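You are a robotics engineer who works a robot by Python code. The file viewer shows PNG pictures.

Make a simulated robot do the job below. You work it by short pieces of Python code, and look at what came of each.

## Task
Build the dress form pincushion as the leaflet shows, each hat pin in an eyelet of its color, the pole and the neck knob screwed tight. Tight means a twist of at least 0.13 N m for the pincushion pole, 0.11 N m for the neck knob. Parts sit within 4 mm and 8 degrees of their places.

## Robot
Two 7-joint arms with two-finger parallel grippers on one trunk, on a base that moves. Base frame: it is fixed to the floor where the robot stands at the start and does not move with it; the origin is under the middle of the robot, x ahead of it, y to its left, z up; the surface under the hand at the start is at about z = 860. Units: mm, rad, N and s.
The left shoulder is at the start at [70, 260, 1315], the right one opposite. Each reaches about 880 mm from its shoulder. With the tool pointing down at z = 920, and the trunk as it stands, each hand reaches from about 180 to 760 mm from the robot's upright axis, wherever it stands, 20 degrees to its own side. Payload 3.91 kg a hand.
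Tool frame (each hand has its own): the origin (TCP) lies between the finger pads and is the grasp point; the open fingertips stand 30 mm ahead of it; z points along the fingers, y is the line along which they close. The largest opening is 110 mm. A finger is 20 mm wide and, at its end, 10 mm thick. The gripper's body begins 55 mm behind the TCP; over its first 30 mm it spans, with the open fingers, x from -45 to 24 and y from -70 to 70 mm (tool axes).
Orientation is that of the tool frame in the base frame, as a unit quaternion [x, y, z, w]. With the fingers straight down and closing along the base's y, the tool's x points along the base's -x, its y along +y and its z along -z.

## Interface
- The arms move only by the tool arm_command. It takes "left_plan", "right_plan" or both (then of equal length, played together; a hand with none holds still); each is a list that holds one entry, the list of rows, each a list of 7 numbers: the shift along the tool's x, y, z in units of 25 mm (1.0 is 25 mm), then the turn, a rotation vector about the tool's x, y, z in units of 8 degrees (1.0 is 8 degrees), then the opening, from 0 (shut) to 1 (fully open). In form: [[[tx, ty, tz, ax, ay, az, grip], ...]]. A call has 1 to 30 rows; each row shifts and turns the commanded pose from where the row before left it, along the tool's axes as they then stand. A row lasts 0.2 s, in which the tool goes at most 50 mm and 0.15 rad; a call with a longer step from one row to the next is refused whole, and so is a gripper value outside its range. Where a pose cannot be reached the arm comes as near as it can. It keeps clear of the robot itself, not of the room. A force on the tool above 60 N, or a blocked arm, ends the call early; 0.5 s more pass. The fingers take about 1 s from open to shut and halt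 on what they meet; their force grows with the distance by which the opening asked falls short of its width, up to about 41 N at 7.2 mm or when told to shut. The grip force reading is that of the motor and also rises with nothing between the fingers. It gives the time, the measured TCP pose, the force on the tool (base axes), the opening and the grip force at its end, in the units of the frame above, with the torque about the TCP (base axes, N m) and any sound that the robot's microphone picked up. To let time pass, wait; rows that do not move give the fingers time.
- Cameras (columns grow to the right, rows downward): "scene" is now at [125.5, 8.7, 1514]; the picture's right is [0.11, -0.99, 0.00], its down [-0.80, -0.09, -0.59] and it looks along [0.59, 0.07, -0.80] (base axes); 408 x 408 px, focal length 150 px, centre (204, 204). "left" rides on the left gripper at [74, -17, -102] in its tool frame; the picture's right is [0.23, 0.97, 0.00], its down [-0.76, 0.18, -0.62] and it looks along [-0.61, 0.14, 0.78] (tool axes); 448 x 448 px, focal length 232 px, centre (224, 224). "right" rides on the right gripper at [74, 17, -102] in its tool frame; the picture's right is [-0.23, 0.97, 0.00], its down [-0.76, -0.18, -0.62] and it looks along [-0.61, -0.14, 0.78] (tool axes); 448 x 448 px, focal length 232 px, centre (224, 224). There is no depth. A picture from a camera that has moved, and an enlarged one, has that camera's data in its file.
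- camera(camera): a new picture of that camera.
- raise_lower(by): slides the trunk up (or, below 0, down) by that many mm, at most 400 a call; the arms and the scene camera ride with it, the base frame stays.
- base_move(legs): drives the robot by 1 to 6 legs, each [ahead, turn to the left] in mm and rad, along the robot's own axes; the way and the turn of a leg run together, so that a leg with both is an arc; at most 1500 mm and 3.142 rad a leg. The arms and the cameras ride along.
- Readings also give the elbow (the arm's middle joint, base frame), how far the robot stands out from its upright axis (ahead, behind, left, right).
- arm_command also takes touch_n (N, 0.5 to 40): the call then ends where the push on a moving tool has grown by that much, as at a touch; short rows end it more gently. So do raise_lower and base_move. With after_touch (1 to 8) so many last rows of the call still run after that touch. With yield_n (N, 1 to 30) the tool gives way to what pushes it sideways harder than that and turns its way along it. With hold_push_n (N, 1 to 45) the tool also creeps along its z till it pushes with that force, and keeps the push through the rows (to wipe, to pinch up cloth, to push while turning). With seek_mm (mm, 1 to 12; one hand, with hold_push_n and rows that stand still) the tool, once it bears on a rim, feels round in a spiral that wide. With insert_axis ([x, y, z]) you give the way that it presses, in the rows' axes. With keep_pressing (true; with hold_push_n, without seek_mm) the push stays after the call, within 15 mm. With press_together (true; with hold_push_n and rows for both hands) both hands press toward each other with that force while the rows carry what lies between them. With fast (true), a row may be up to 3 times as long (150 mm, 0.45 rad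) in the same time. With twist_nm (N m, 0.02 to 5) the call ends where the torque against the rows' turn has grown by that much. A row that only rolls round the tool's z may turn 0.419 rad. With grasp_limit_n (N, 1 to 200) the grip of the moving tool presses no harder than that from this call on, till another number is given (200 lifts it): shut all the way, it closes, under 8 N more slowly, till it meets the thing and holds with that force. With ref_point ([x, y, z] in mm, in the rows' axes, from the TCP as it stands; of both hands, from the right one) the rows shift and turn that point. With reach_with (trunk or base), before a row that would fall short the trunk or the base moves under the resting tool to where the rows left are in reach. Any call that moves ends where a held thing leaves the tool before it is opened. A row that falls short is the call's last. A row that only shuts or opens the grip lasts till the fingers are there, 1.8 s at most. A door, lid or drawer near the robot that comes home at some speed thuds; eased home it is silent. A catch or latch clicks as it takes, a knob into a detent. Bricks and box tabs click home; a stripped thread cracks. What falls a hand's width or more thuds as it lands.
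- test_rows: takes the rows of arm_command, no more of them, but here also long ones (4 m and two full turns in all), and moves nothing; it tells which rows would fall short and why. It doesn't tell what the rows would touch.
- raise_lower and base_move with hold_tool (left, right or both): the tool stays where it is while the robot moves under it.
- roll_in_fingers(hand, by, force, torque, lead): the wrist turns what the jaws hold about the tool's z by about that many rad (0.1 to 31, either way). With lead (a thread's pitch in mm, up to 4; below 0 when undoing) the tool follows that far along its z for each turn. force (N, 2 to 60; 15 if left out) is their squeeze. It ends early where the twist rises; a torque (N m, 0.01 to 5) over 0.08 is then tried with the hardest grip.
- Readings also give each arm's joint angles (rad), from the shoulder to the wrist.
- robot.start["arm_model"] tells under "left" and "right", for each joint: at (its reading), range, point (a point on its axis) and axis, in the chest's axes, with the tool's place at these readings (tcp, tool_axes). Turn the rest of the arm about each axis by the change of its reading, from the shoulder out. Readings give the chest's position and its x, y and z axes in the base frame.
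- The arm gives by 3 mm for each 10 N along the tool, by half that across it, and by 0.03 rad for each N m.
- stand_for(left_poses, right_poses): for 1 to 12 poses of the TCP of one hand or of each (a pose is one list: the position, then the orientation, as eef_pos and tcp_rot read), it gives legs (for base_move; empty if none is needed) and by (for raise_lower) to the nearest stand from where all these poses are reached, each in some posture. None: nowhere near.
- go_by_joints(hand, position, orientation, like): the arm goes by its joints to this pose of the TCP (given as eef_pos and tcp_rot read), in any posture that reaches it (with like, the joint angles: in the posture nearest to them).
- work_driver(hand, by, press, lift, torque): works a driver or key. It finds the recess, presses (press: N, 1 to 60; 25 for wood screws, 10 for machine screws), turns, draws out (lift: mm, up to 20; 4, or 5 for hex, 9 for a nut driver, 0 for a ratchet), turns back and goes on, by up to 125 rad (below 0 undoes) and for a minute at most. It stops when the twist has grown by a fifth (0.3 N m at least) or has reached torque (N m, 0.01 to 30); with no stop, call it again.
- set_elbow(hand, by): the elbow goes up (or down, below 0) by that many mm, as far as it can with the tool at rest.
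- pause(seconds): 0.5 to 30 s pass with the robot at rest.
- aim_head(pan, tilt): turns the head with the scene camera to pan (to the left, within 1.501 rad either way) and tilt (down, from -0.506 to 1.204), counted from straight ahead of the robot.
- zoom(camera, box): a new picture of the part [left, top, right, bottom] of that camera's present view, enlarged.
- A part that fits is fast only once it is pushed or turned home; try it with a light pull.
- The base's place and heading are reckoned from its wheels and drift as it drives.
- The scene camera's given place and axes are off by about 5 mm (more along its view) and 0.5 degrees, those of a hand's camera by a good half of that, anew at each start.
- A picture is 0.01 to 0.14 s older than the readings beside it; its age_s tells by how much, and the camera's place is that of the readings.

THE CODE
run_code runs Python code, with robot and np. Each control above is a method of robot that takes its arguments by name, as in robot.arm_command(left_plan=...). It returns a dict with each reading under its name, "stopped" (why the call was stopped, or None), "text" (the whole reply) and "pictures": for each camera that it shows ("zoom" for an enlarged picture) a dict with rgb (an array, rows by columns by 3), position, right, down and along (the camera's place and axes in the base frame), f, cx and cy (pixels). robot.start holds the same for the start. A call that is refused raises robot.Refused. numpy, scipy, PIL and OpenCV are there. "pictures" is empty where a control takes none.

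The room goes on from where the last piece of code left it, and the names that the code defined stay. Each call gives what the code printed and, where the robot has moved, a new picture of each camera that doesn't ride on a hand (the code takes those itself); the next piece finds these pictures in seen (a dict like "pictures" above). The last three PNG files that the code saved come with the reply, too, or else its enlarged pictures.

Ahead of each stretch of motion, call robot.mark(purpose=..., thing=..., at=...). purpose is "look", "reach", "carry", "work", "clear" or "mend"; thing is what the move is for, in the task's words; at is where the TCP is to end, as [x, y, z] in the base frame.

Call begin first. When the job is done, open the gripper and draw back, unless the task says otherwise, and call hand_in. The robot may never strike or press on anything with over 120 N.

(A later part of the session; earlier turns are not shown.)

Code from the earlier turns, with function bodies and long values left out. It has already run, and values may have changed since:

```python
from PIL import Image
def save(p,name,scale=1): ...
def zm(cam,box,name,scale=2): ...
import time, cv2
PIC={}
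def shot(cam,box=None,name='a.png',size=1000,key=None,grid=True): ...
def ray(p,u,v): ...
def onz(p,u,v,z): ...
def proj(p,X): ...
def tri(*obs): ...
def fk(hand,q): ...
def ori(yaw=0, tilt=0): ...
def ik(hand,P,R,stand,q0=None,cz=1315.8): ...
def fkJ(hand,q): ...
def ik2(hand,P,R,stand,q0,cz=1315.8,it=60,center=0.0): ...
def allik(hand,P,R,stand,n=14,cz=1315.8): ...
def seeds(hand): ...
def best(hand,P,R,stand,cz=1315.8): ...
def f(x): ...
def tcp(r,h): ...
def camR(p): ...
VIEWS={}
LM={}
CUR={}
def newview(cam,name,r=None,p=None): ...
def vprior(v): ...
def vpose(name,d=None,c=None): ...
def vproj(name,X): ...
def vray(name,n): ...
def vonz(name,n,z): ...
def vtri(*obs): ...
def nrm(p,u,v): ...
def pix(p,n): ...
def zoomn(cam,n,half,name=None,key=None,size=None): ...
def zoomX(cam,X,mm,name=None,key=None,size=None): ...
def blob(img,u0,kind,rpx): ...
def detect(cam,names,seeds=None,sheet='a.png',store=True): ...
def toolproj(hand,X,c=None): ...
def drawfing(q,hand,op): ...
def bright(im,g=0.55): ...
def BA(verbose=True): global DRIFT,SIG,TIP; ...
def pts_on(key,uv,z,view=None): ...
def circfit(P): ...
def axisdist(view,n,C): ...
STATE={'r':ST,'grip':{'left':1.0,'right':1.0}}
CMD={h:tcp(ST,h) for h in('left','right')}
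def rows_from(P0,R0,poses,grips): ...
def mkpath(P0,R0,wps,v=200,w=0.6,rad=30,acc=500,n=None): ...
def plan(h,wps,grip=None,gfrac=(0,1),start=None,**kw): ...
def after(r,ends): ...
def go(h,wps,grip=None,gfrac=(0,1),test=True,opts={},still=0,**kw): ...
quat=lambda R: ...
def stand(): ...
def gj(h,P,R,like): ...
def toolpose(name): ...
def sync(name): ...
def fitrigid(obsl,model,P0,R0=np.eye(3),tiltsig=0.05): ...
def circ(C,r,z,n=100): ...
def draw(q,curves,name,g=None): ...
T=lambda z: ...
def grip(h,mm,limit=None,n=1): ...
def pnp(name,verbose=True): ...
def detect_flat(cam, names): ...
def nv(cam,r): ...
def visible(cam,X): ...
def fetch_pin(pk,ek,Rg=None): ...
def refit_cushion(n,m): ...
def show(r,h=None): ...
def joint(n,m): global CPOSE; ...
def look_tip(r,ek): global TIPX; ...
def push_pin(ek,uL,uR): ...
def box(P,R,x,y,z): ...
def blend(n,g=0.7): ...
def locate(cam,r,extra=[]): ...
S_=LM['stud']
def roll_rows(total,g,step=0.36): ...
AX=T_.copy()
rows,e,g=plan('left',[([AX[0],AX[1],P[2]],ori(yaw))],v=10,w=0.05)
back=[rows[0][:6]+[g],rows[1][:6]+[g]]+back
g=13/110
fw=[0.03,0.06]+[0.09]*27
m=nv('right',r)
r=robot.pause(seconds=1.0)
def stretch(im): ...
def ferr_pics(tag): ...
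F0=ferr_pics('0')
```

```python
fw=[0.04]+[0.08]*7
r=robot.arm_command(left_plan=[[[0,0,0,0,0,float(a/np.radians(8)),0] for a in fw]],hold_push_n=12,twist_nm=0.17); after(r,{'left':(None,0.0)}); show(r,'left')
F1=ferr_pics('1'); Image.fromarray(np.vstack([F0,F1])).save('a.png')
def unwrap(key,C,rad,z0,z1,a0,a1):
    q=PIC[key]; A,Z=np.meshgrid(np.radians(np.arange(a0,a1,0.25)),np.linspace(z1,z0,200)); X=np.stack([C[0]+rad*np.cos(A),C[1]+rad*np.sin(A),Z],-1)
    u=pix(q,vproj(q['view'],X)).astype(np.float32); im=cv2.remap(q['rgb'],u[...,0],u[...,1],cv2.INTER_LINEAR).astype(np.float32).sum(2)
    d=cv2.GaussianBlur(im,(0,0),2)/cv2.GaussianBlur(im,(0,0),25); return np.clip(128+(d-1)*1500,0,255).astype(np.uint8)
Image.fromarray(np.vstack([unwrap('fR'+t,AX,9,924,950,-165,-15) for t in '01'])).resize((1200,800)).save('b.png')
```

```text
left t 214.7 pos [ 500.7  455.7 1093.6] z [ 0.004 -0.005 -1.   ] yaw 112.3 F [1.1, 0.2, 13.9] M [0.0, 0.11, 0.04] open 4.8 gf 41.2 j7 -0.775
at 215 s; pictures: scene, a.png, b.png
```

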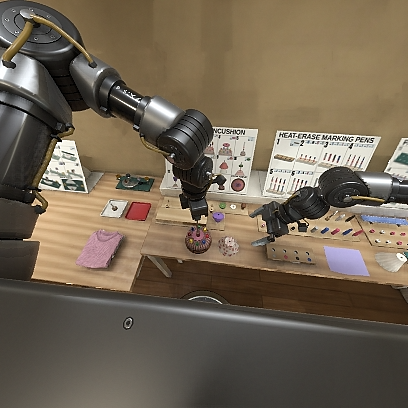

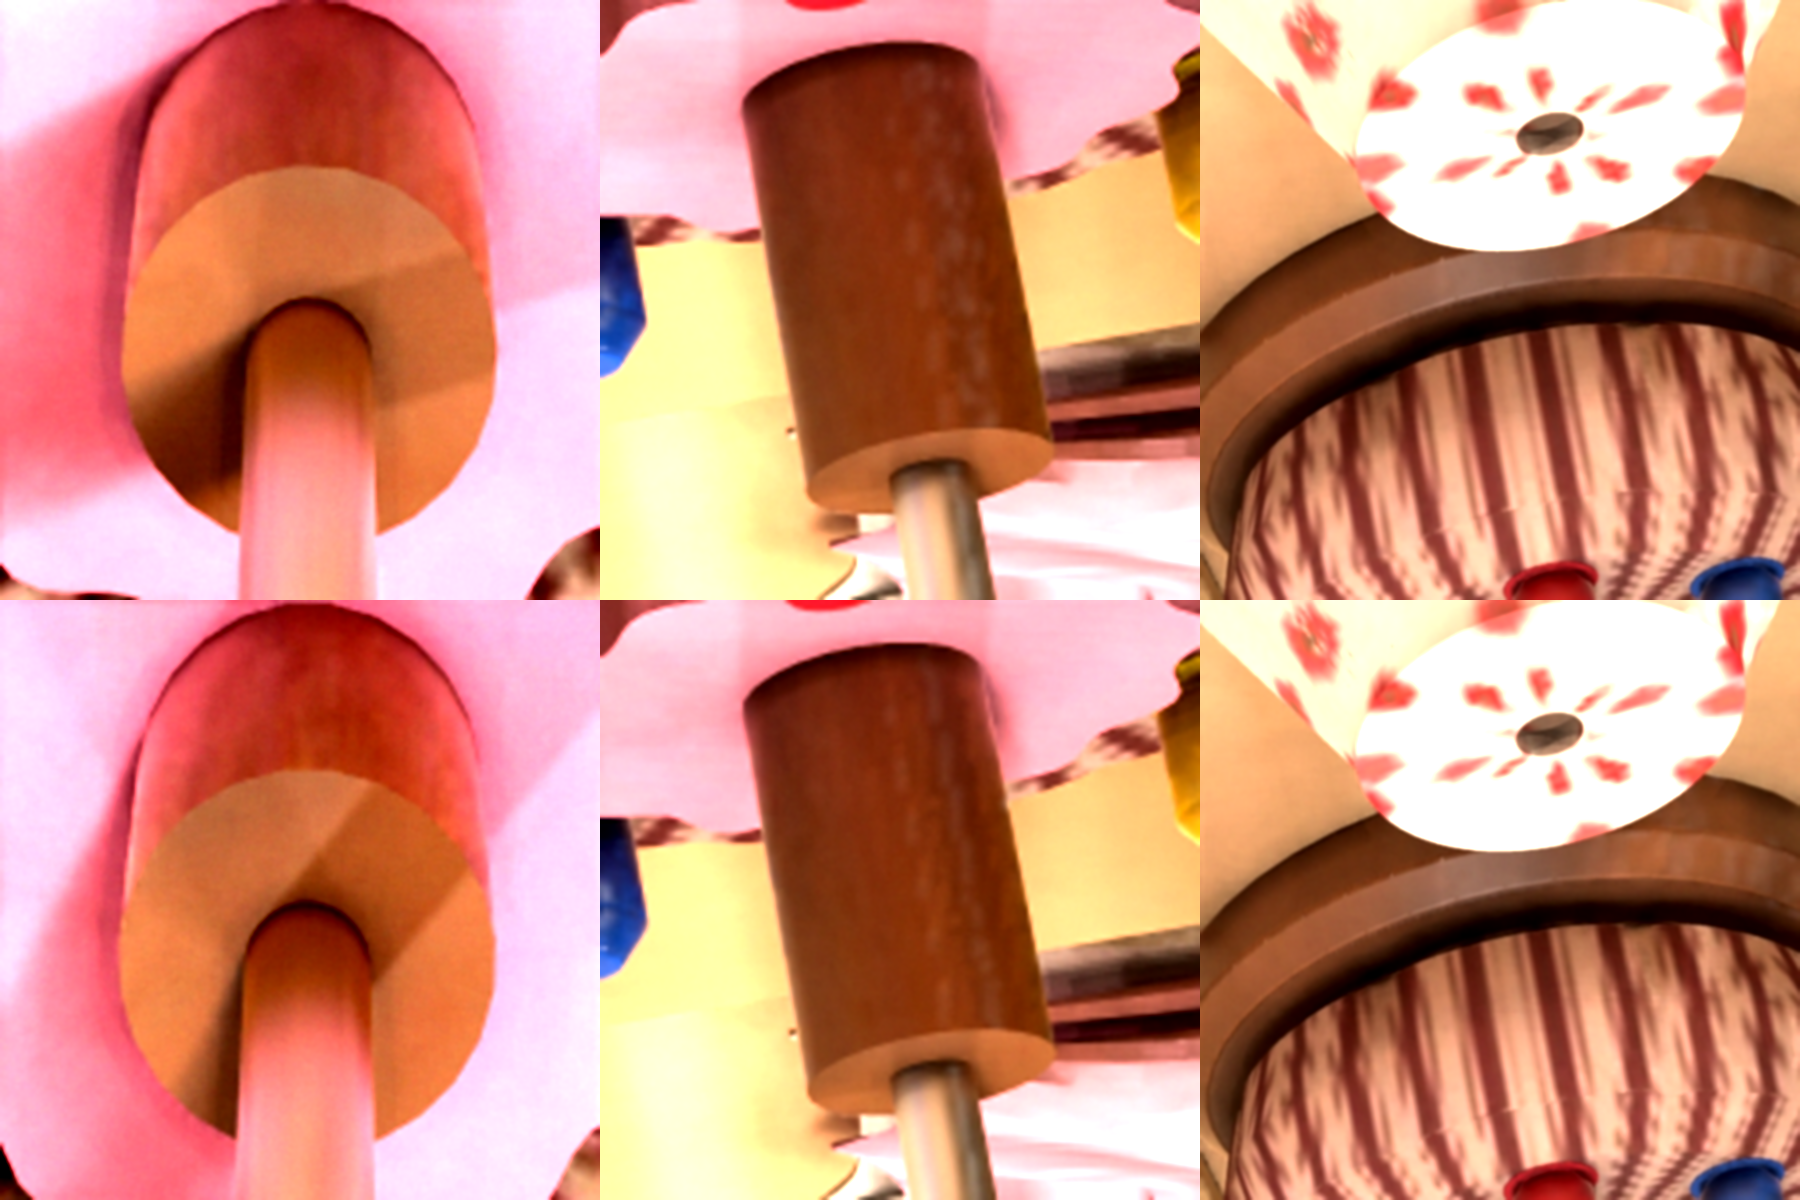

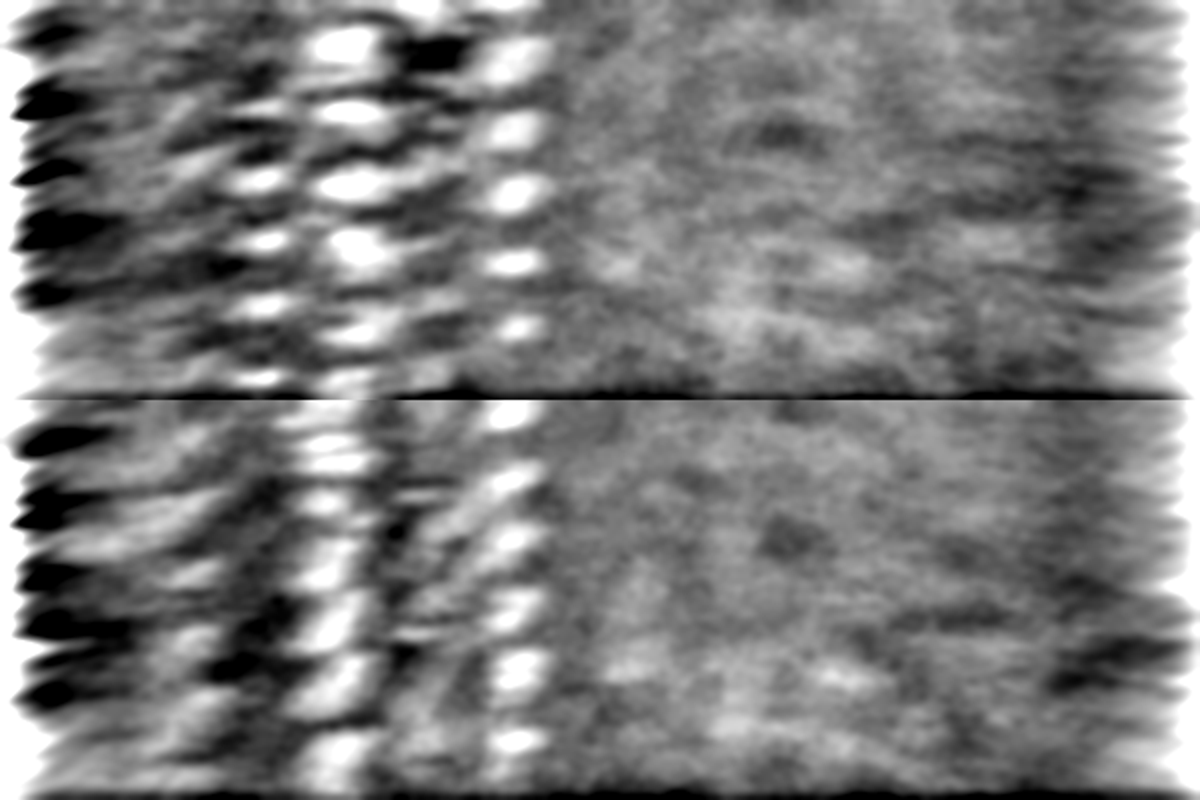

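```python
def unwrapc(key,C,rad,z0,z1,a0,a1):
    q=PIC[key]; A,Z=np.meshgrid(np.radians(np.arange(a0,a1,0.25)),np.linspace(z1,z0,160)); X=np.stack([C[0]+rad*np.cos(A),C[1]+rad*np.sin(A),Z],-1)
    u=pix(q,vproj(q['view'],X)).astype(np.float32); return cv2.remap(q['rgb'],u[...,0],u[...,1],cv2.INTER_LINEAR).astype(np.float32)
ims=[]
for t in '01':
    im=cv2.GaussianBlur(unwrapc('fR'+t,AX,9,925,949,-155,-25),(0,0),2.5); c=im[...,0]-im[...,2]; ims.append(np.clip(128+(c/np.median(c)-1)*500,0,255))
Image.fromarray(np.vstack(ims).astype(np.uint8)).resize((1300,800),Image.BICUBIC).save('a.png')
ims=[]
for t in '01':
    im=cv2.GaussianBlur(PIC['fR'+t]['rgb'].astype(np.float32),(0,0),1.2)[20:540,120:480]; ims.append(np.clip((im-15)*4,0,255))
Image.fromarray(np.hstack(ims).astype(np.uint8)).resize((1440,1040),Image.BICUBIC).save('b.png')
ims=[]
for t in '01':
    im=cv2.GaussianBlur(PIC['fL'+t]['rgb'].astype(np.float32),(0,0),1.2)[0:400,100:520]; ims.append(np.clip((im-15)*3.5,0,255))
Image.fromarray(np.hstack(ims).astype(np.uint8)).resize((1680,800),Image.BICUBIC).save('c.png')
def reg(a,b,box):
    x0,y0,x1,y1=box; A=cv2.cvtColor(a,cv2.COLOR_RGB2GRAY).astype(np.float32); B=cv2.cvtColor(b,cv2.COLOR_RGB2GRAY).astype(np.float32)
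    W=np.eye(2,3,dtype=np.float32); W[:,2]=[x0,y0]; _,W=cv2.findTransformECC(A[y0:y1,x0:x1],B,W,cv2.MOTION_TRANSLATION,(3,100,1e-6),None,5); return W[:,2]-[x0,y0]
a,b=PIC['fR0']['rgb'],PIC['fR1']['rgb']
print('rosette',reg(a,b,(420,60,590,230)),reg(a,b,(5,170,150,300)),'ferrule top',reg(a,b,(190,410,300,520)),'ferrule bottom',reg(a,b,(130,25,400,110)))
```

```text
rosette [1.322 1.206] [0.943 1.037] ferrule top [1.348 0.985] ferrule bottom [0.888 1.033]
at 215 s; pictures: a.png, b.png, c.png
```

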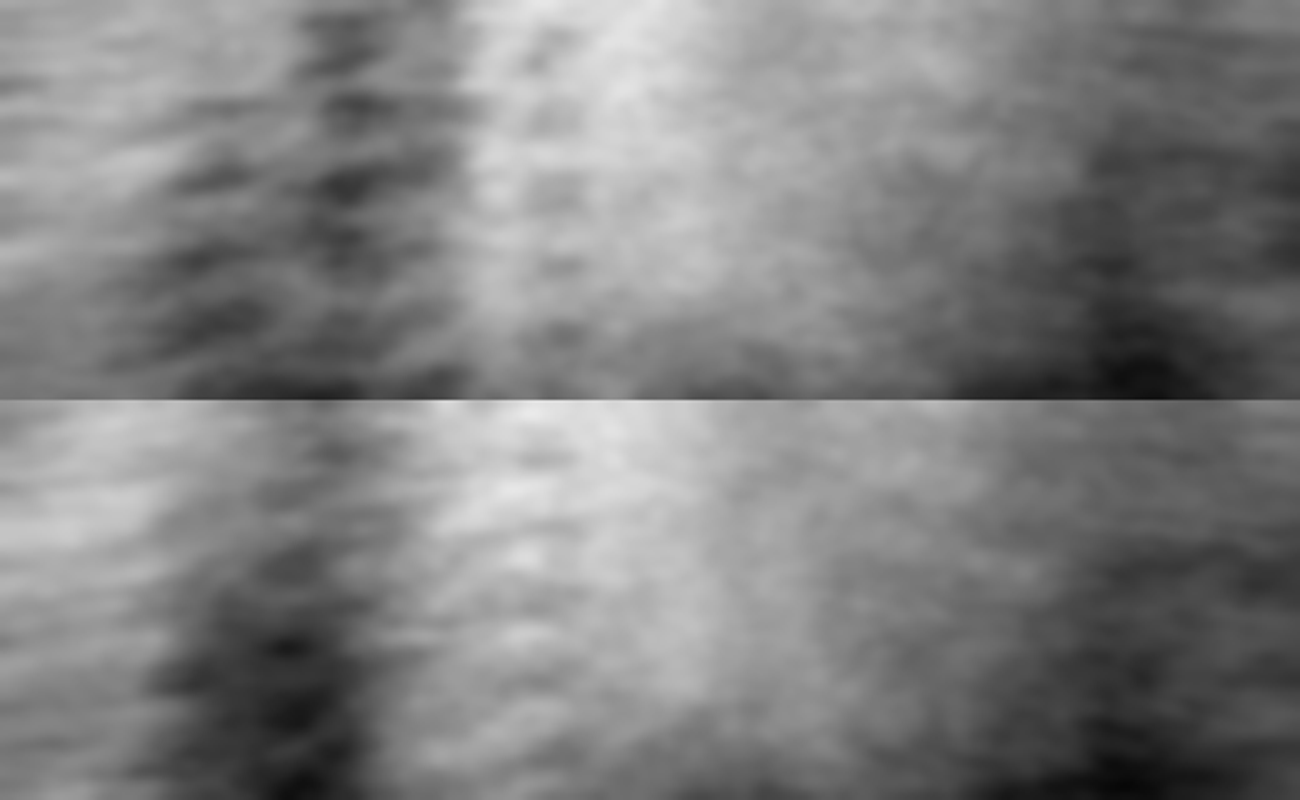

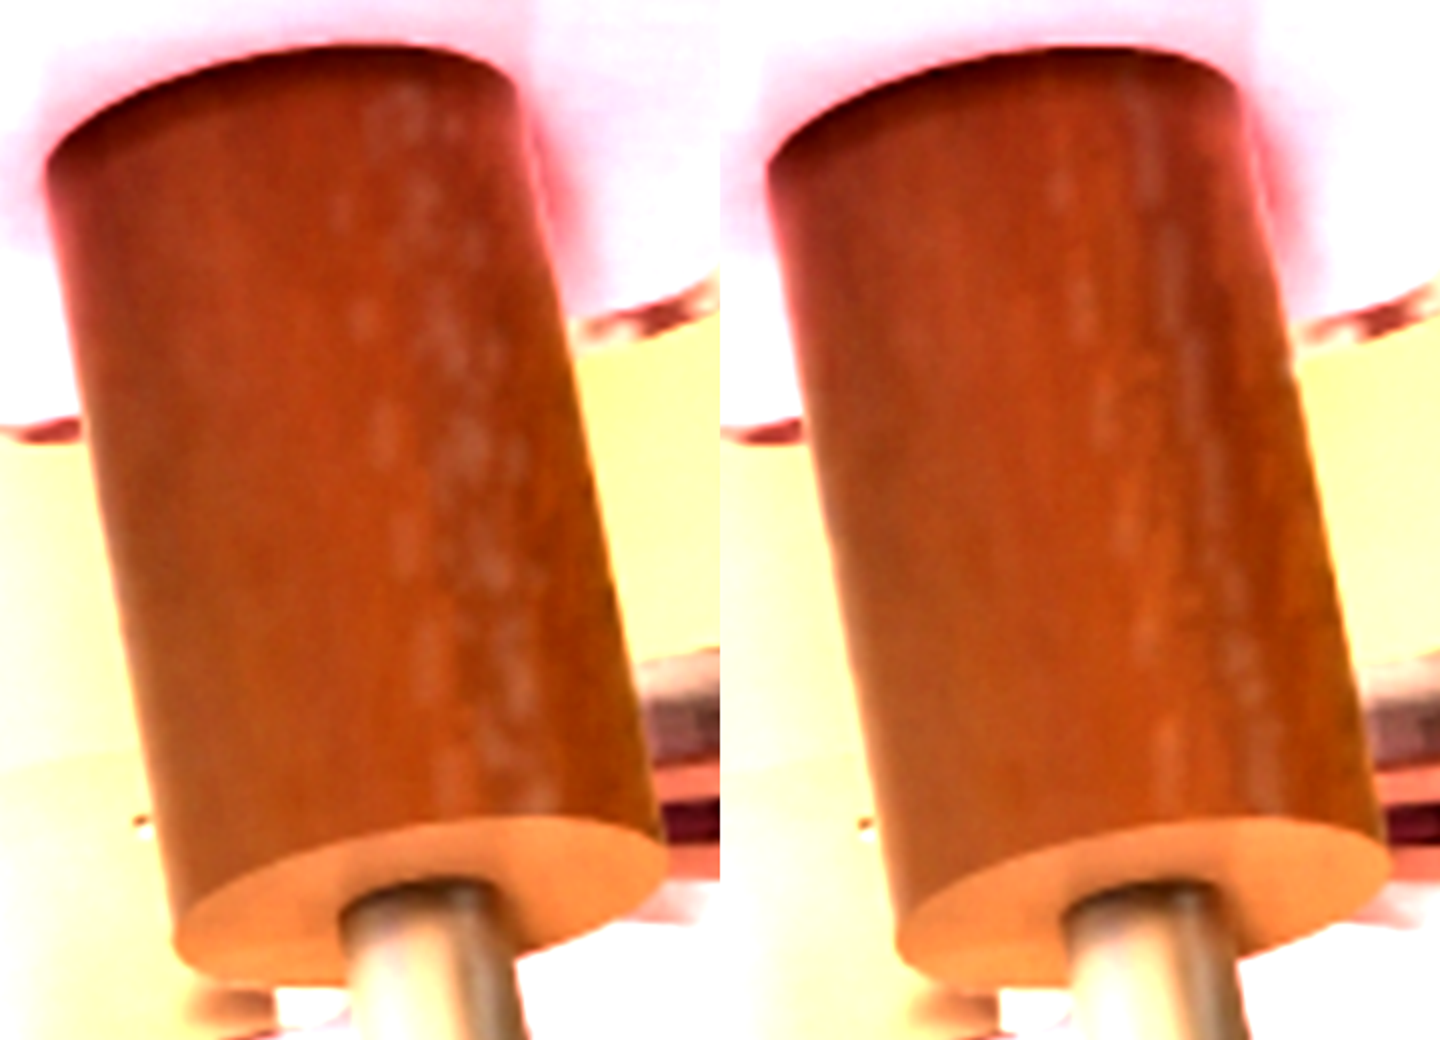

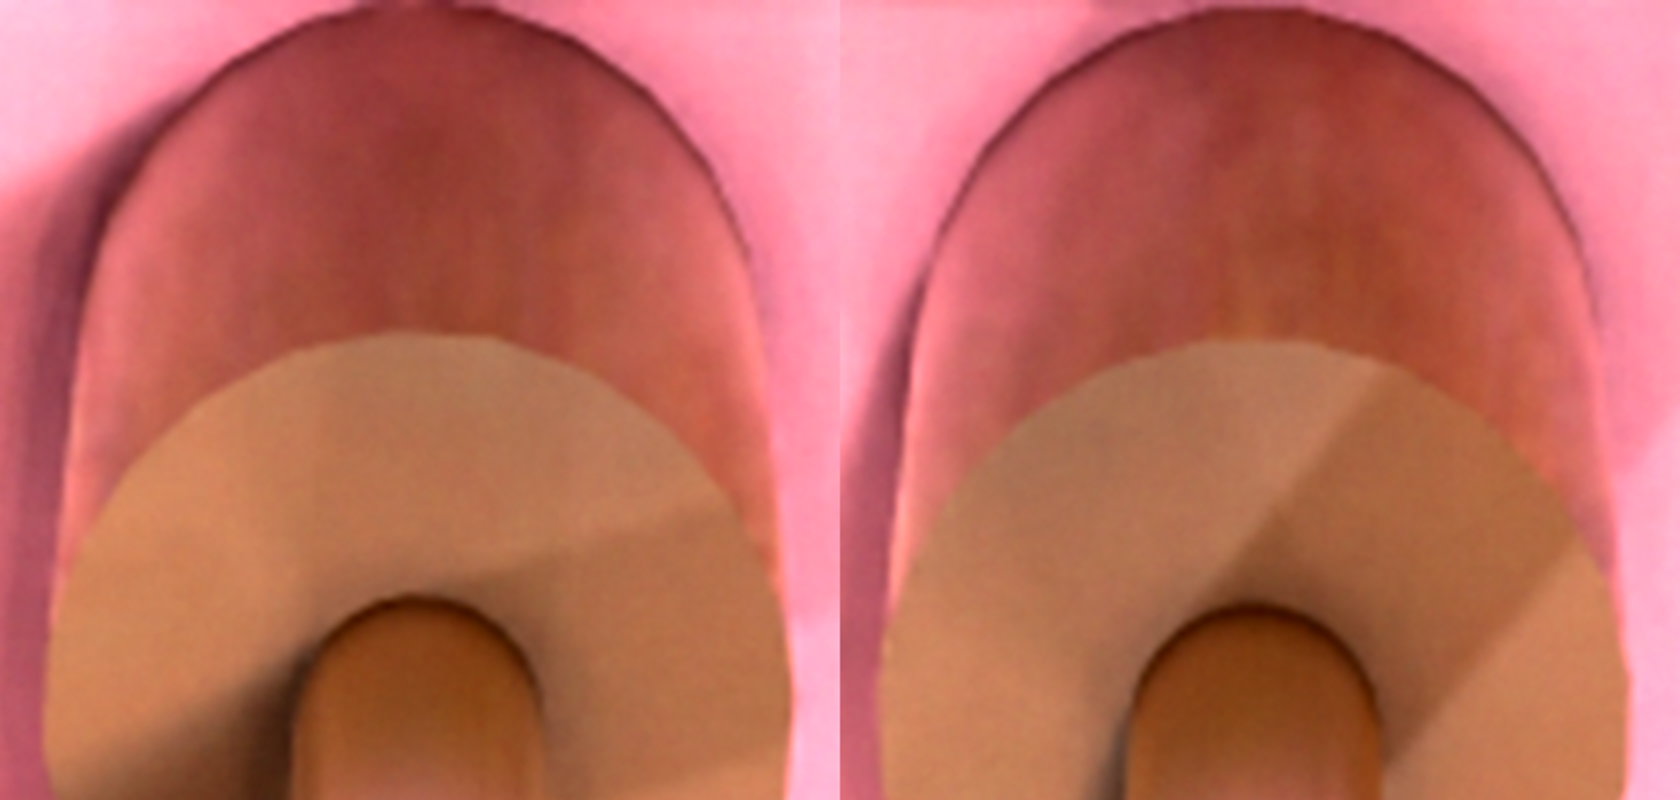

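```python
v0,v1=VIEWS[PIC['fL0']['view']],VIEWS[PIC['fL1']['view']]
def tipz():
    q=zoomn('left',toolproj('left',[0,0,-22]),19,None,'tip',448); return q
for key in('fL0','fL1'):
    q=PIC[key]; print(key,q['f'],q['cx'],q['cy'])
print('ferrule top centre, normalised',nrm('fL0',309,350),nrm('fL1',307,354))
T0=tipz()
fw=[0.02,0.04,0.06,0.06,0.06,0.06]
r=robot.arm_command(left_plan=[[[0,0,0,0,0,float(a/np.radians(8)),0] for a in fw]],twist_nm=0.14); after(r,{'left':(None,0.0)}); show(r,'left')
F2=ferr_pics('2'); T1=tipz()
ims=[]
for t in '12':
    im=cv2.GaussianBlur(PIC['fL'+t]['rgb'].astype(np.float32),(0,0),1.2)[0:400,100:520]; ims.append(np.clip((im-15)*3.5,0,255))
Image.fromarray(np.hstack(ims).astype(np.uint8)).resize((1680,800),Image.BICUBIC).save('c.png')
Image.fromarray(bright(np.hstack([T0['rgb'],T1['rgb']]),0.6)).save('a.png')
```

```text
fL0 4964.999999999999 320.35714285714283 2230.7142857142853
fL1 4964.999999999999 314.99999999999994 2237.142857142857
ferrule top centre, normalised [-0.002 -0.379] [-0.002 -0.379]
left t 216.3 pos [ 501.2  457.2 1093.4] z [ 0.002 -0.004 -1.   ] yaw 94.6 F [0.4, -0.3, 10.1] M [0.06, 0.07, 0.09] open 4.8 gf 40.7 j7 -1.08
at 216 s; pictures: scene, c.png, a.png
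```

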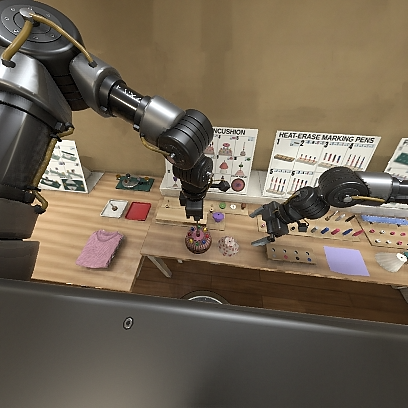

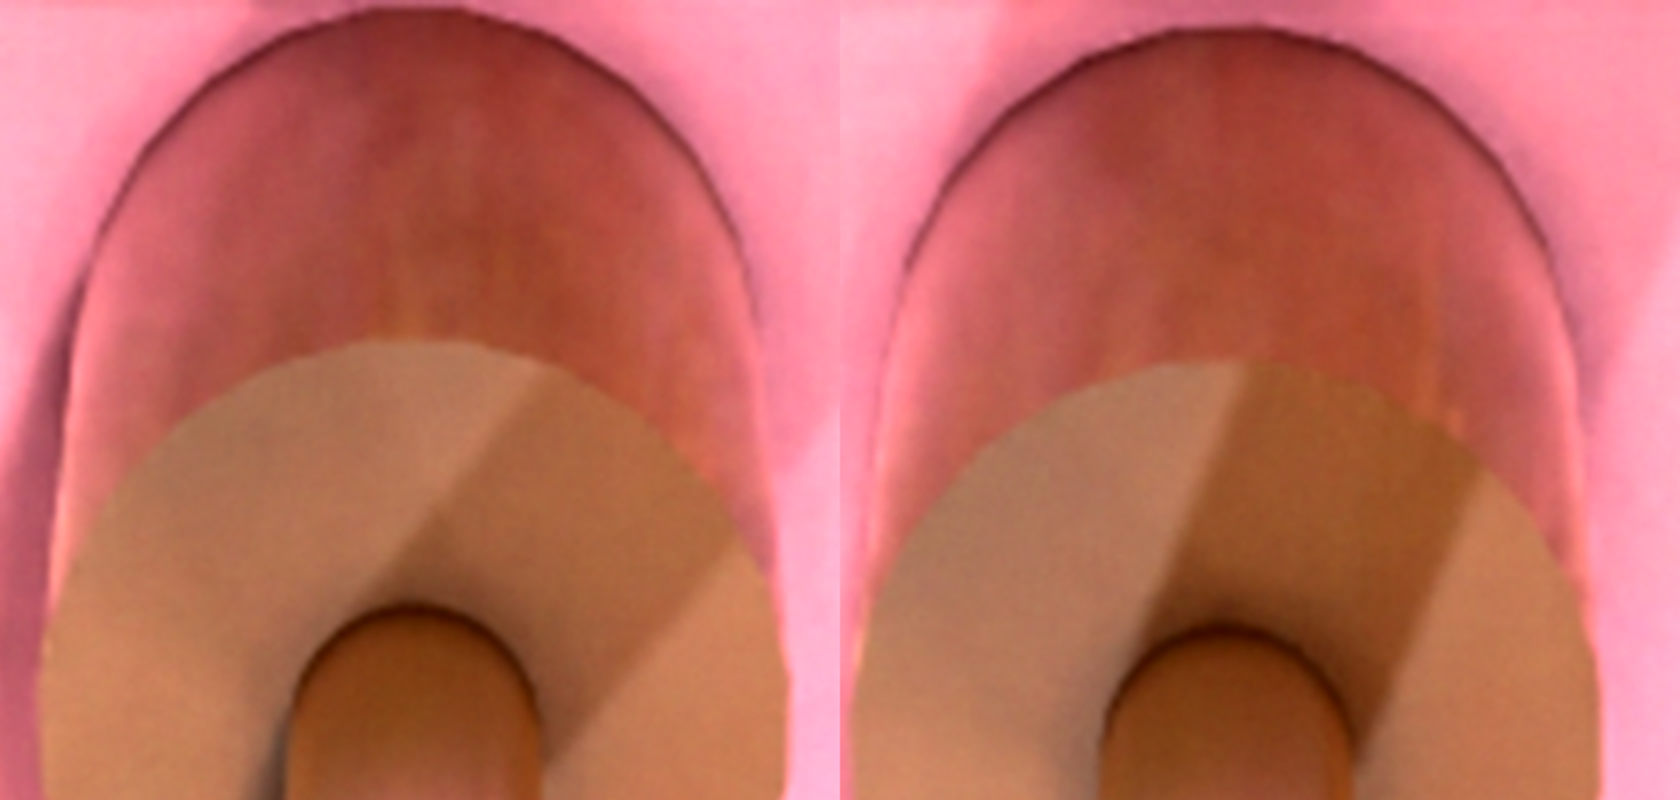

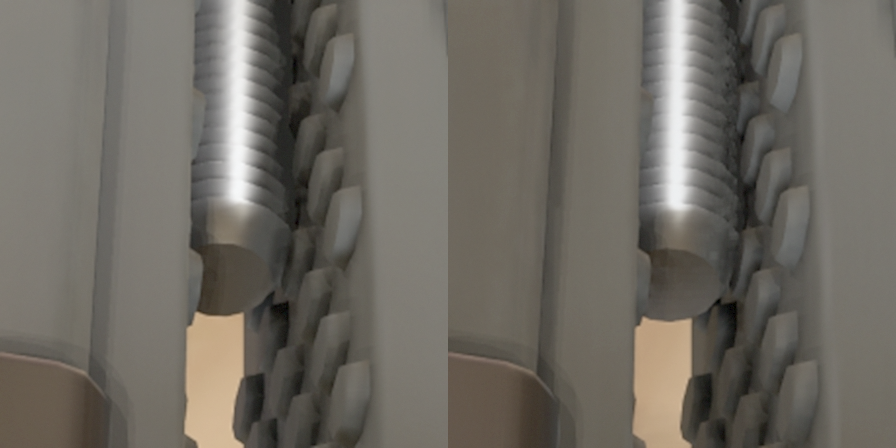

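```python
r=STATE['r']; n=locate('left',r); m=nv('right',r); detect('right',['skirt','bod'],sheet=None); pnp(m)
P,R=toolpose(n); print('left',P,R[:,2]); CMD['left']=(P+[0,0,-3],R)
q=zoomX('left',AX,14,None,'fL',600); q=zoomX('right',AX,14,None,'fR',600); Image.fromarray(bright(np.hstack([PIC['fL']['rgb'],PIC['fR']['rgb']]),0.6)).save('a.png')
for tilt in(50,):
    for yaw in(115,100,85,70,55,40):
        q,e,a,el=ik2('right',[AX[0],AX[1],955],ori(yaw,tilt),stand(),r['right_joint angles'],center=0.3); print(tilt,yaw,q.round(2),round(e,1),round(a,1),el.round())
CMD['right']=toolpose(m)
Rg=ori(100,50); G=np.array([AX[0],AX[1],955.])
rows,e,g=plan('right',[(G-Rg[:,2]*70,Rg),(G,None)],v=120); print(len(rows),robot.test_rows(right_plan=[rows])['text'])
rows,e,g=plan('right',[(G-Rg[:,2]*70,Rg),(G,None),(G,ori(80,50)),(G,ori(60,50)),(G,ori(45,50))],v=150); print(len(rows),robot.test_rows(right_plan=[rows])['text'])
```

```text
L71 11 rms 0.08 max 0.13 d [ 0.13 -0.97  0.29  0.14  0.07 -0.06]
R72 2 rms 0.02 max 0.02 d [ 0.08 -0.04 -0.04  0.    0.03 -0.03]
left [ 500.603  456.386 1092.776] [ 0.002 -0.006 -1.   ]
50 115 [ 1.23  0.33 -1.72  1.74 -0.66  0.17  0.91] 0.0 0.0 [ 528.   49. 1188.]
50 100 [ 1.14  0.39 -1.66  1.88 -0.6  -0.11  1.07] 0.0 0.0 [ 511.   25. 1164.]
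50 85 [ 1.06  0.42 -1.62  1.99 -0.54 -0.41  1.2 ] 0.0 0.0 [ 495.   15. 1140.]
50 70 [ 0.98  0.41 -1.6   2.08 -0.49 -0.72  1.32] 0.0 0.0 [ 481.   19. 1115.]
50 55 [ 0.89  0.36 -1.58  2.13 -0.42 -1.04  1.39] 0.0 0.0 [ 466.   35. 1086.]
50 40 [ 0.99  0.26 -1.77  2.14 -0.3  -1.33  1.64] 0.0 0.0 [ 491.   72. 1105.]
12 every row is in reach
18 every row is in reach
at 216 s; pictures: scene, a.png
```

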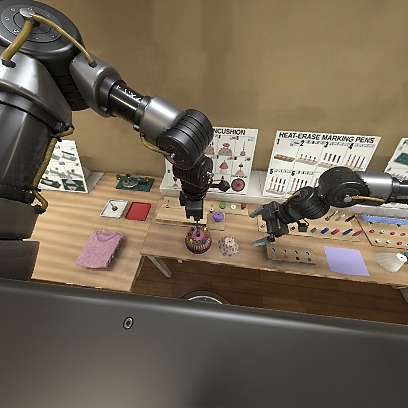

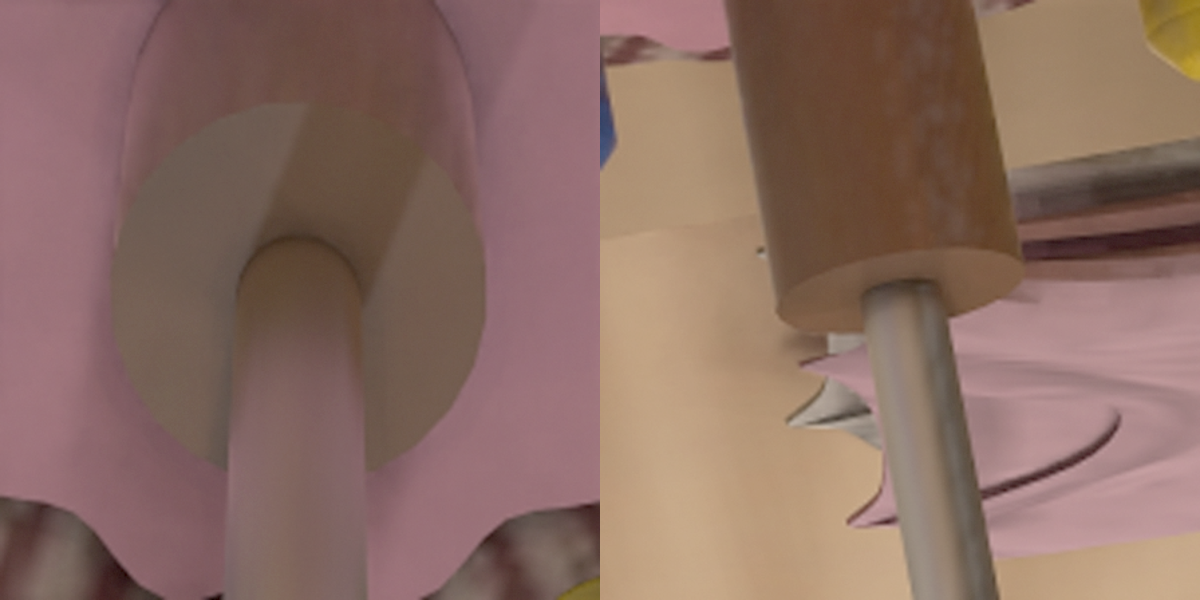

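```python
AX,res=vtri((n,nrm('fL',299,292)),(m,nrm('fR',301,291))); print(AX,res)
def both(pl,pr,opts={},test=True):
    (rl,el,gl),(rr,er,gr)=pl,pr; N=max(len(rl),len(rr)); rl=rl+[[0,0,0,0,0,0,gl]]*(N-len(rl)); rr=rr+[[0,0,0,0,0,0,gr]]*(N-len(rr))
    if test:
        t=robot.test_rows(left_plan=[rl],right_plan=[rr])['text']
        if 'short' in t: print('TEST',t); raise SystemExit
    r=robot.arm_command(left_plan=[rl],right_plan=[rr],**opts); after(r,{'left':(el,gl),'right':(er,gr)}); show(r); return r
robot.mark(purpose='clear',thing='pincushion pole, left hand lets go',at=[501,456,1165])
r=grip('left',31); CMD['left']=tcp(r,'left'); P0=CMD['left'][0]; sp=LM['sp2']; G=np.array([AX[0],AX[1],955.])
pl=plan('left',[([P0[0],P0[1],1170],ori(110)),([P0[0]+70,P0[1]+85,1165],ori(215)),([sp[0],sp[1],1060],ori(320)),([sp[0],sp[1],950],ori(352))],v=170,w=1.3,rad=25,acc=400)
pr=plan('right',[(G-Rg[:,2]*75,Rg),(G-Rg[:,2]*45,None)],grip=32/110,v=90,rad=15,acc=250)
print(len(pl[0]),len(pr[0]))
robot.mark(purpose='reach',thing='ferrule of the pincushion pole (right hand), first spool (left hand)',at=[float(x) for x in G])
r=both(pl,pr,opts=dict(fast=True))
m=nv('right',r); shot('right',None,'a.png',key='z',size=1000); n=nv('left',r); shot('left',None,'b.png',key='z2',size=1000)
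```

```text
[500.848 455.871 951.996] [0.13, 0.13]
left t 217.2 pos [ 501.5  457.1 1093.4] z [ 0.    -0.003 -1.   ] yaw 94.6 F [-0.1, -0.4, -0.4] M [-0.03, 0.02, 0.04] open 30.8 gf 0.1 j7 -1.08
22 13
left t 222.0 pos [655.1 637.3 945. ] z [ 0.  0. -1.] yaw -8.1 F [-0.8, 0.0, -0.2] M [0.01, -0.01, 0.0] open 30.8 gf 0.1 j7 2.496
right t 222.0 pos [507.9 421.1 982.6] z [-0.133  0.756 -0.641] yaw 100.3 F [-0.1, 0.0, 0.1] M [0.02, 0.0, -0.02] open 31.9 gf 0.0 j7 1.122
at 222 s; pictures: scene, a.png, b.png
```

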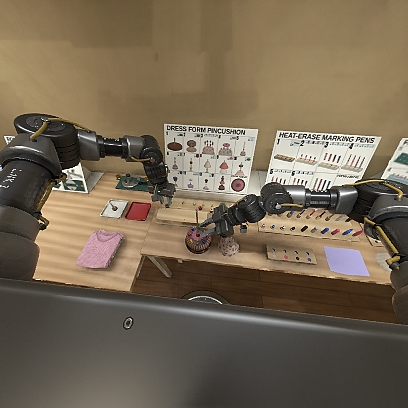

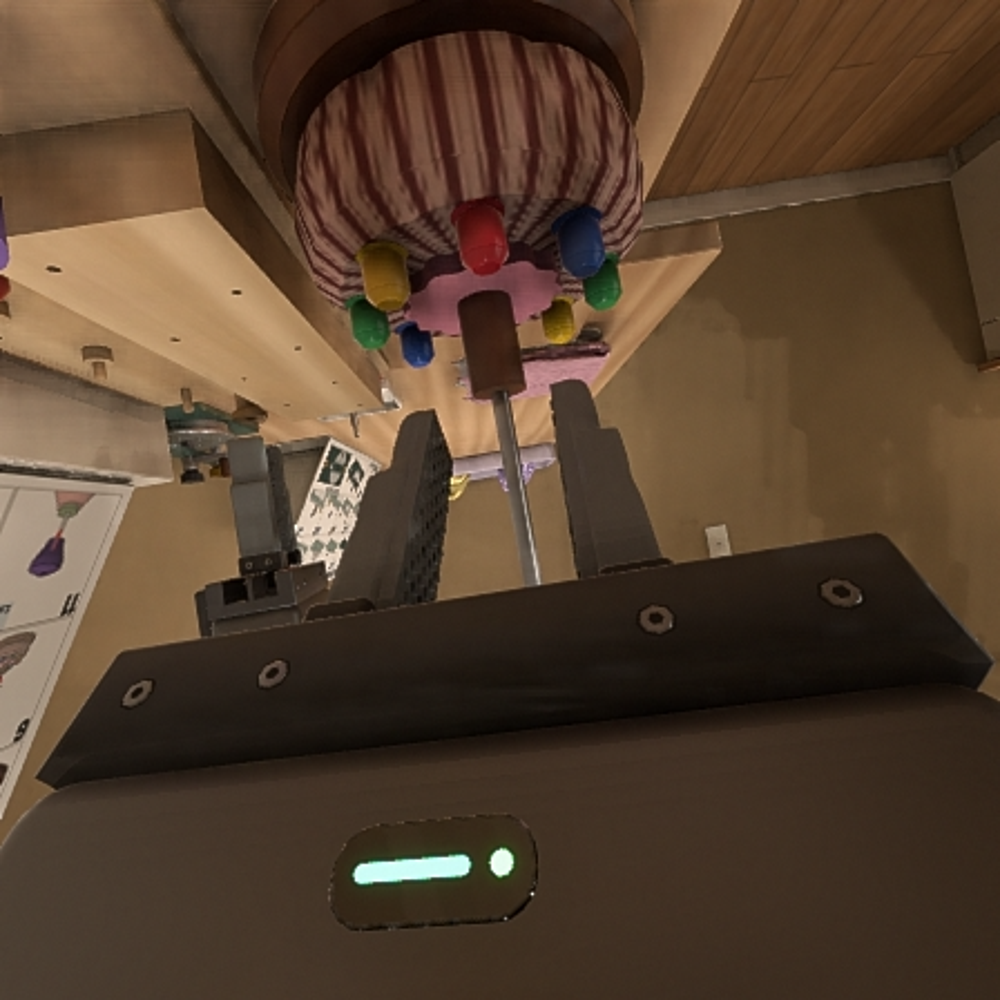

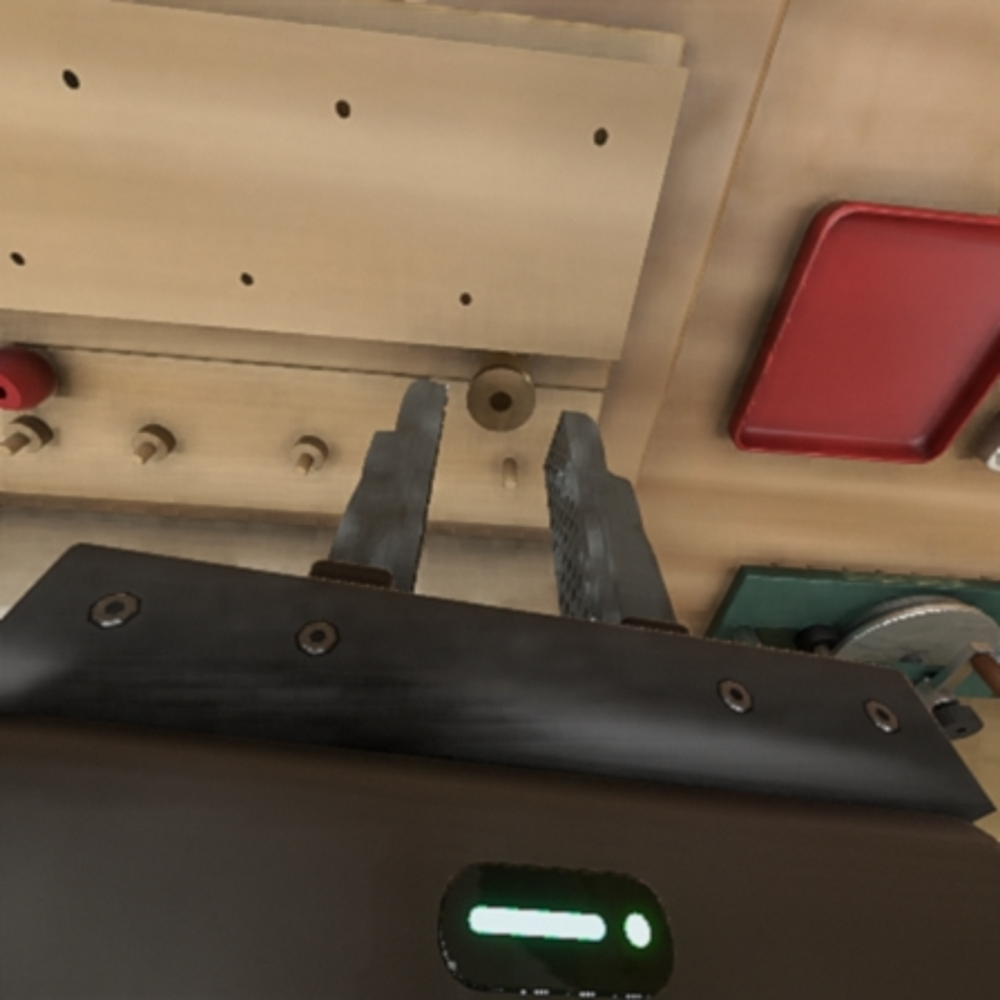

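```python
m=CUR['right']; print(list(detect_flat('right',['hpR1','hpB1','hpY1','hpG1','hpR2','hpB2']))); pnp(m)
q=zoomX('right',AX-[0,0,8],30,None,'zR',1000); draw(q,[circ(AX,9,952),circ(AX,9,922),[AX,AX+[0,0,30]]],'a.png',0.7)
P,R=toolpose(m); print(P,R[:,2],P-CMD['right'][0],'ferrule in tool',R.T@(AX-P))
```

```text
['hpR1', 'hpB1', 'hpY1', 'hpG1', 'hpR2', 'hpB2']
R73 6 rms 0.04 max 0.05 d [ 0.09  0.49 -0.01 -0.15  0.02 -0.08]
[507.394 421.442 983.315] [-0.131  0.756 -0.641] [ 0.56 -0.48 -0.61] ferrule in tool [ 1.577  0.562 46.971]
at 222 s; pictures: a.png
```

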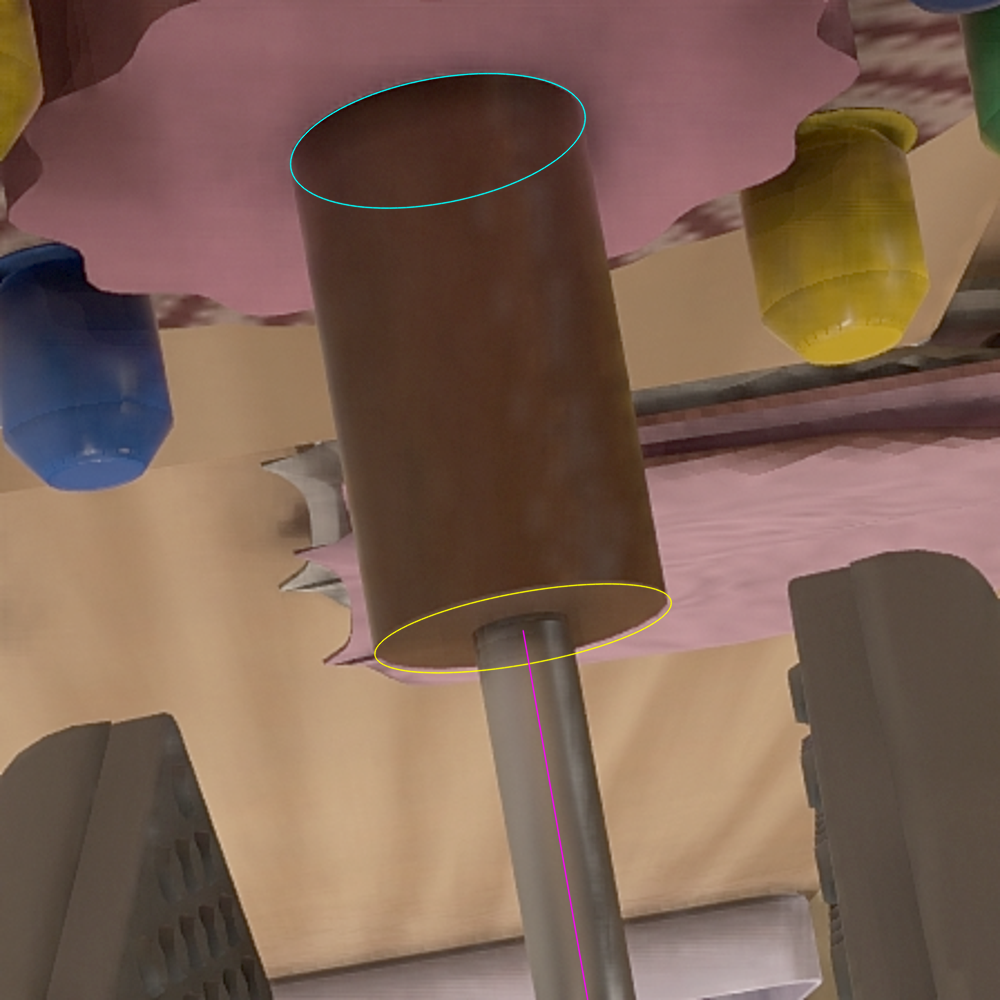

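```python
blend(m,0.8)
r=go('right',[(G,Rg)],v=40,acc=200,opts=dict(touch_n=4))
assert not r['stopped']
r=grip('right',0,limit=32)
def rp(tag):
    m=nv('right',STATE['r']); detect_flat('right',['hpR1','hpB1','hpY1','hpG1','hpR2','hpB2']); pnp(m); q=zoomX('right',AX-[0,0,20],62,None,'g'+tag,800); return bright(q['rgb'],0.7)
A0=rp('0'); P,R=toolpose(CUR['right']); print(P,'axis in tool',R.T@(np.r_[AX[:2],P[2]]-P))
robot.mark(purpose='work',thing='tighten the pincushion pole by its ferrule',at=[float(x) for x in G])
dn=Rg.T@np.array([0,0,-1.]); print(dn)
rows=[[0,0,0,0,0,0,0]]*5+[[0,0,0,*[float(x) for x in dn*a/np.radians(8)],0] for a in [0.01]+[0.022]*24]
r=robot.arm_command(right_plan=[rows],hold_push_n=10,insert_axis=[float(x) for x in dn],twist_nm=0.17); after(r,{'right':(None,0.0)}); show(r,'right')
A1=rp('1'); Image.fromarray(np.hstack([A0,A1])).save('a.png')
s=nv('scene',r); zoomX('scene',[S_[0],S_[1],915],75,'c.png','zS',800)
```

```text
right t 224.3 pos [502.9 454.1 954.2] z [-0.133  0.756 -0.641] yaw 100.3 F [0.1, 0.4, 0.1] M [0.0, 0.01, 0.03] open 31.9 gf 0.0 j7 1.098
right t 226.1 pos [500.7 455.6 954.1] z [-0.133  0.756 -0.641] yaw 100.3 F [-0.9, -1.1, -2.6] M [0.03, -0.02, -0.01] open 16.5 gf 29.1 j7 1.1
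R75 5 rms 0.07 max 0.11 d [-0.29 -0.08 -1.   -0.07  0.07 -0.05]
[500.873 455.836 954.528] axis in tool [-0.025  0.019  0.03 ]
[0.766 0.    0.643]
right t 230.8 pos [500.9 455.5 954.1] z [-0.029  0.77  -0.637] yaw 92.6 F [-4.5, -1.0, -0.3] M [0.02, -0.01, -0.03] open 16.5 gf 29.0 j7 1.164
>> stopped in row 13 (right hand): the torque grew by the amount asked; the commanded pose is now the measured one
R76 4 rms 0.07 max 0.11 d [-0.15  0.19 -0.41 -0.09  0.08 -0.06]
at 231 s; pictures: scene, a.png, c.png
```

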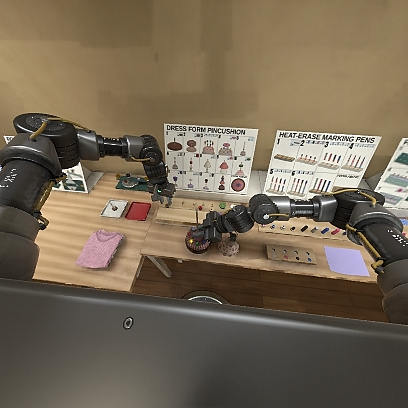

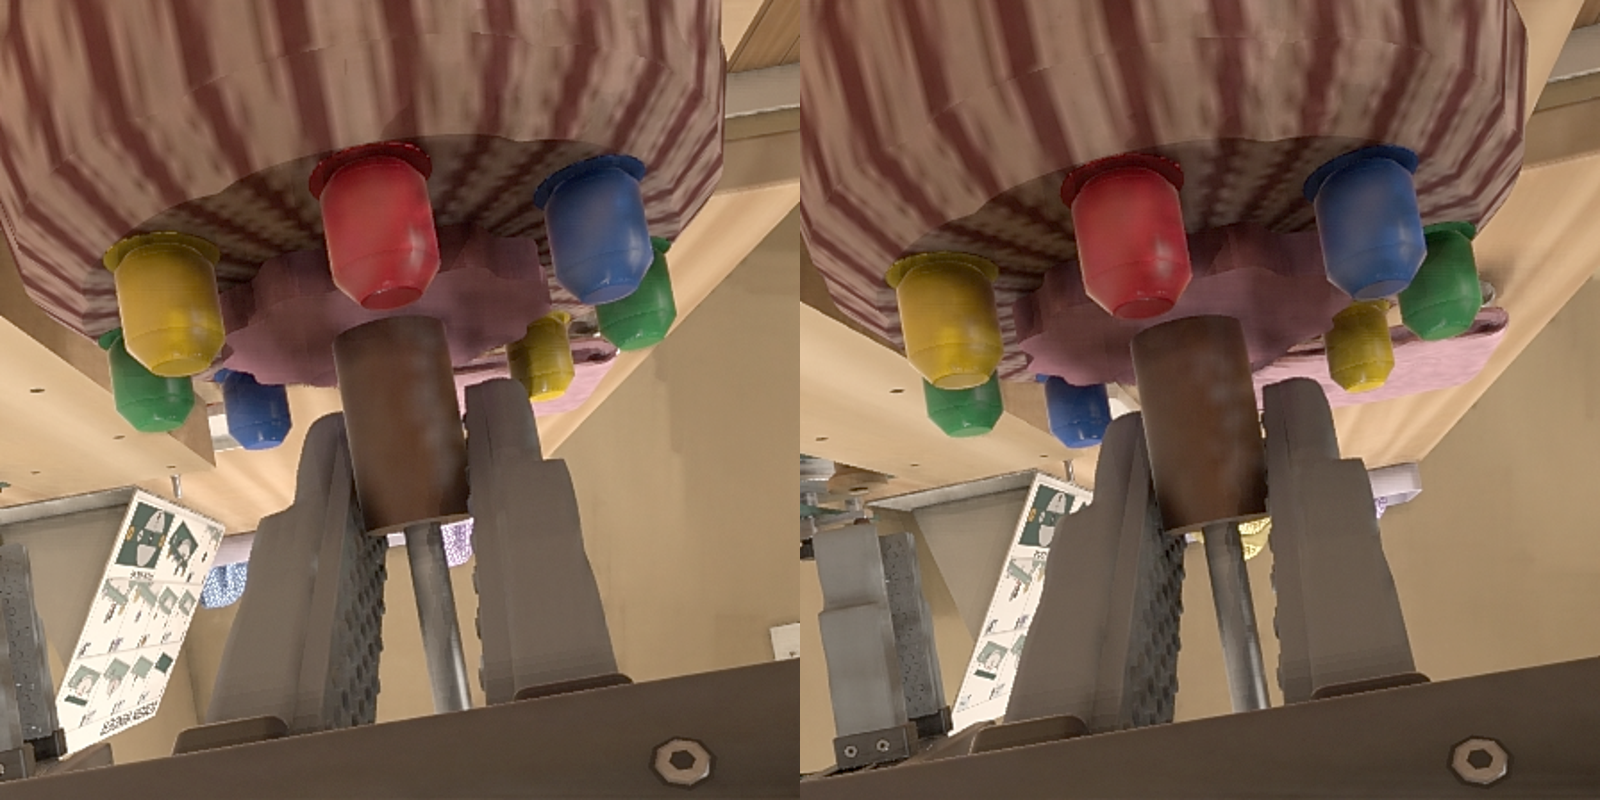

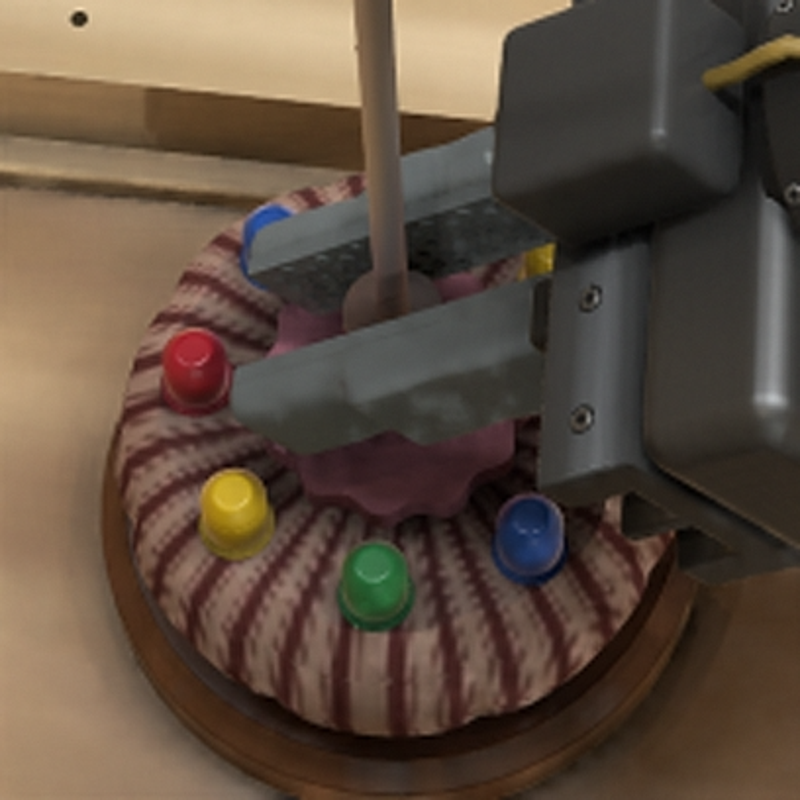

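```python
y0=np.degrees(np.arctan2(-tcp(r,'right')[1][1,0],-tcp(r,'right')[1][0,0]))
rows=[[0,0,0,0,0,0,0]]*4+[[0,0,0,*[float(x) for x in dn*a/np.radians(8)],0] for a in [0.012]*14]
r=robot.arm_command(right_plan=[rows],hold_push_n=10,insert_axis=[float(x) for x in dn],twist_nm=0.19); after(r,{'right':(None,0.0)}); show(r,'right')
A2=rp('2'); Image.fromarray(np.hstack([A1,A2])).save('a.png')
s=nv('scene',r); zoomX('scene',[S_[0],S_[1],915],75,'c.png','zS',800)
```

```text
right t 233.7 pos [501.1 455.5 954. ] z [ 0.003  0.771 -0.636] yaw 90.3 F [-3.1, -1.1, -0.2] M [-0.04, 0.0, 0.04] open 16.5 gf 28.9 j7 1.182
>> stopped in row 10 (right hand): the torque grew by the amount asked; the commanded pose is now the measured one
R78 6 rms 0.06 max 0.07 d [-0.26  0.06 -0.67 -0.02 -0.06 -0.03]
at 234 s; pictures: scene, a.png, c.png
```

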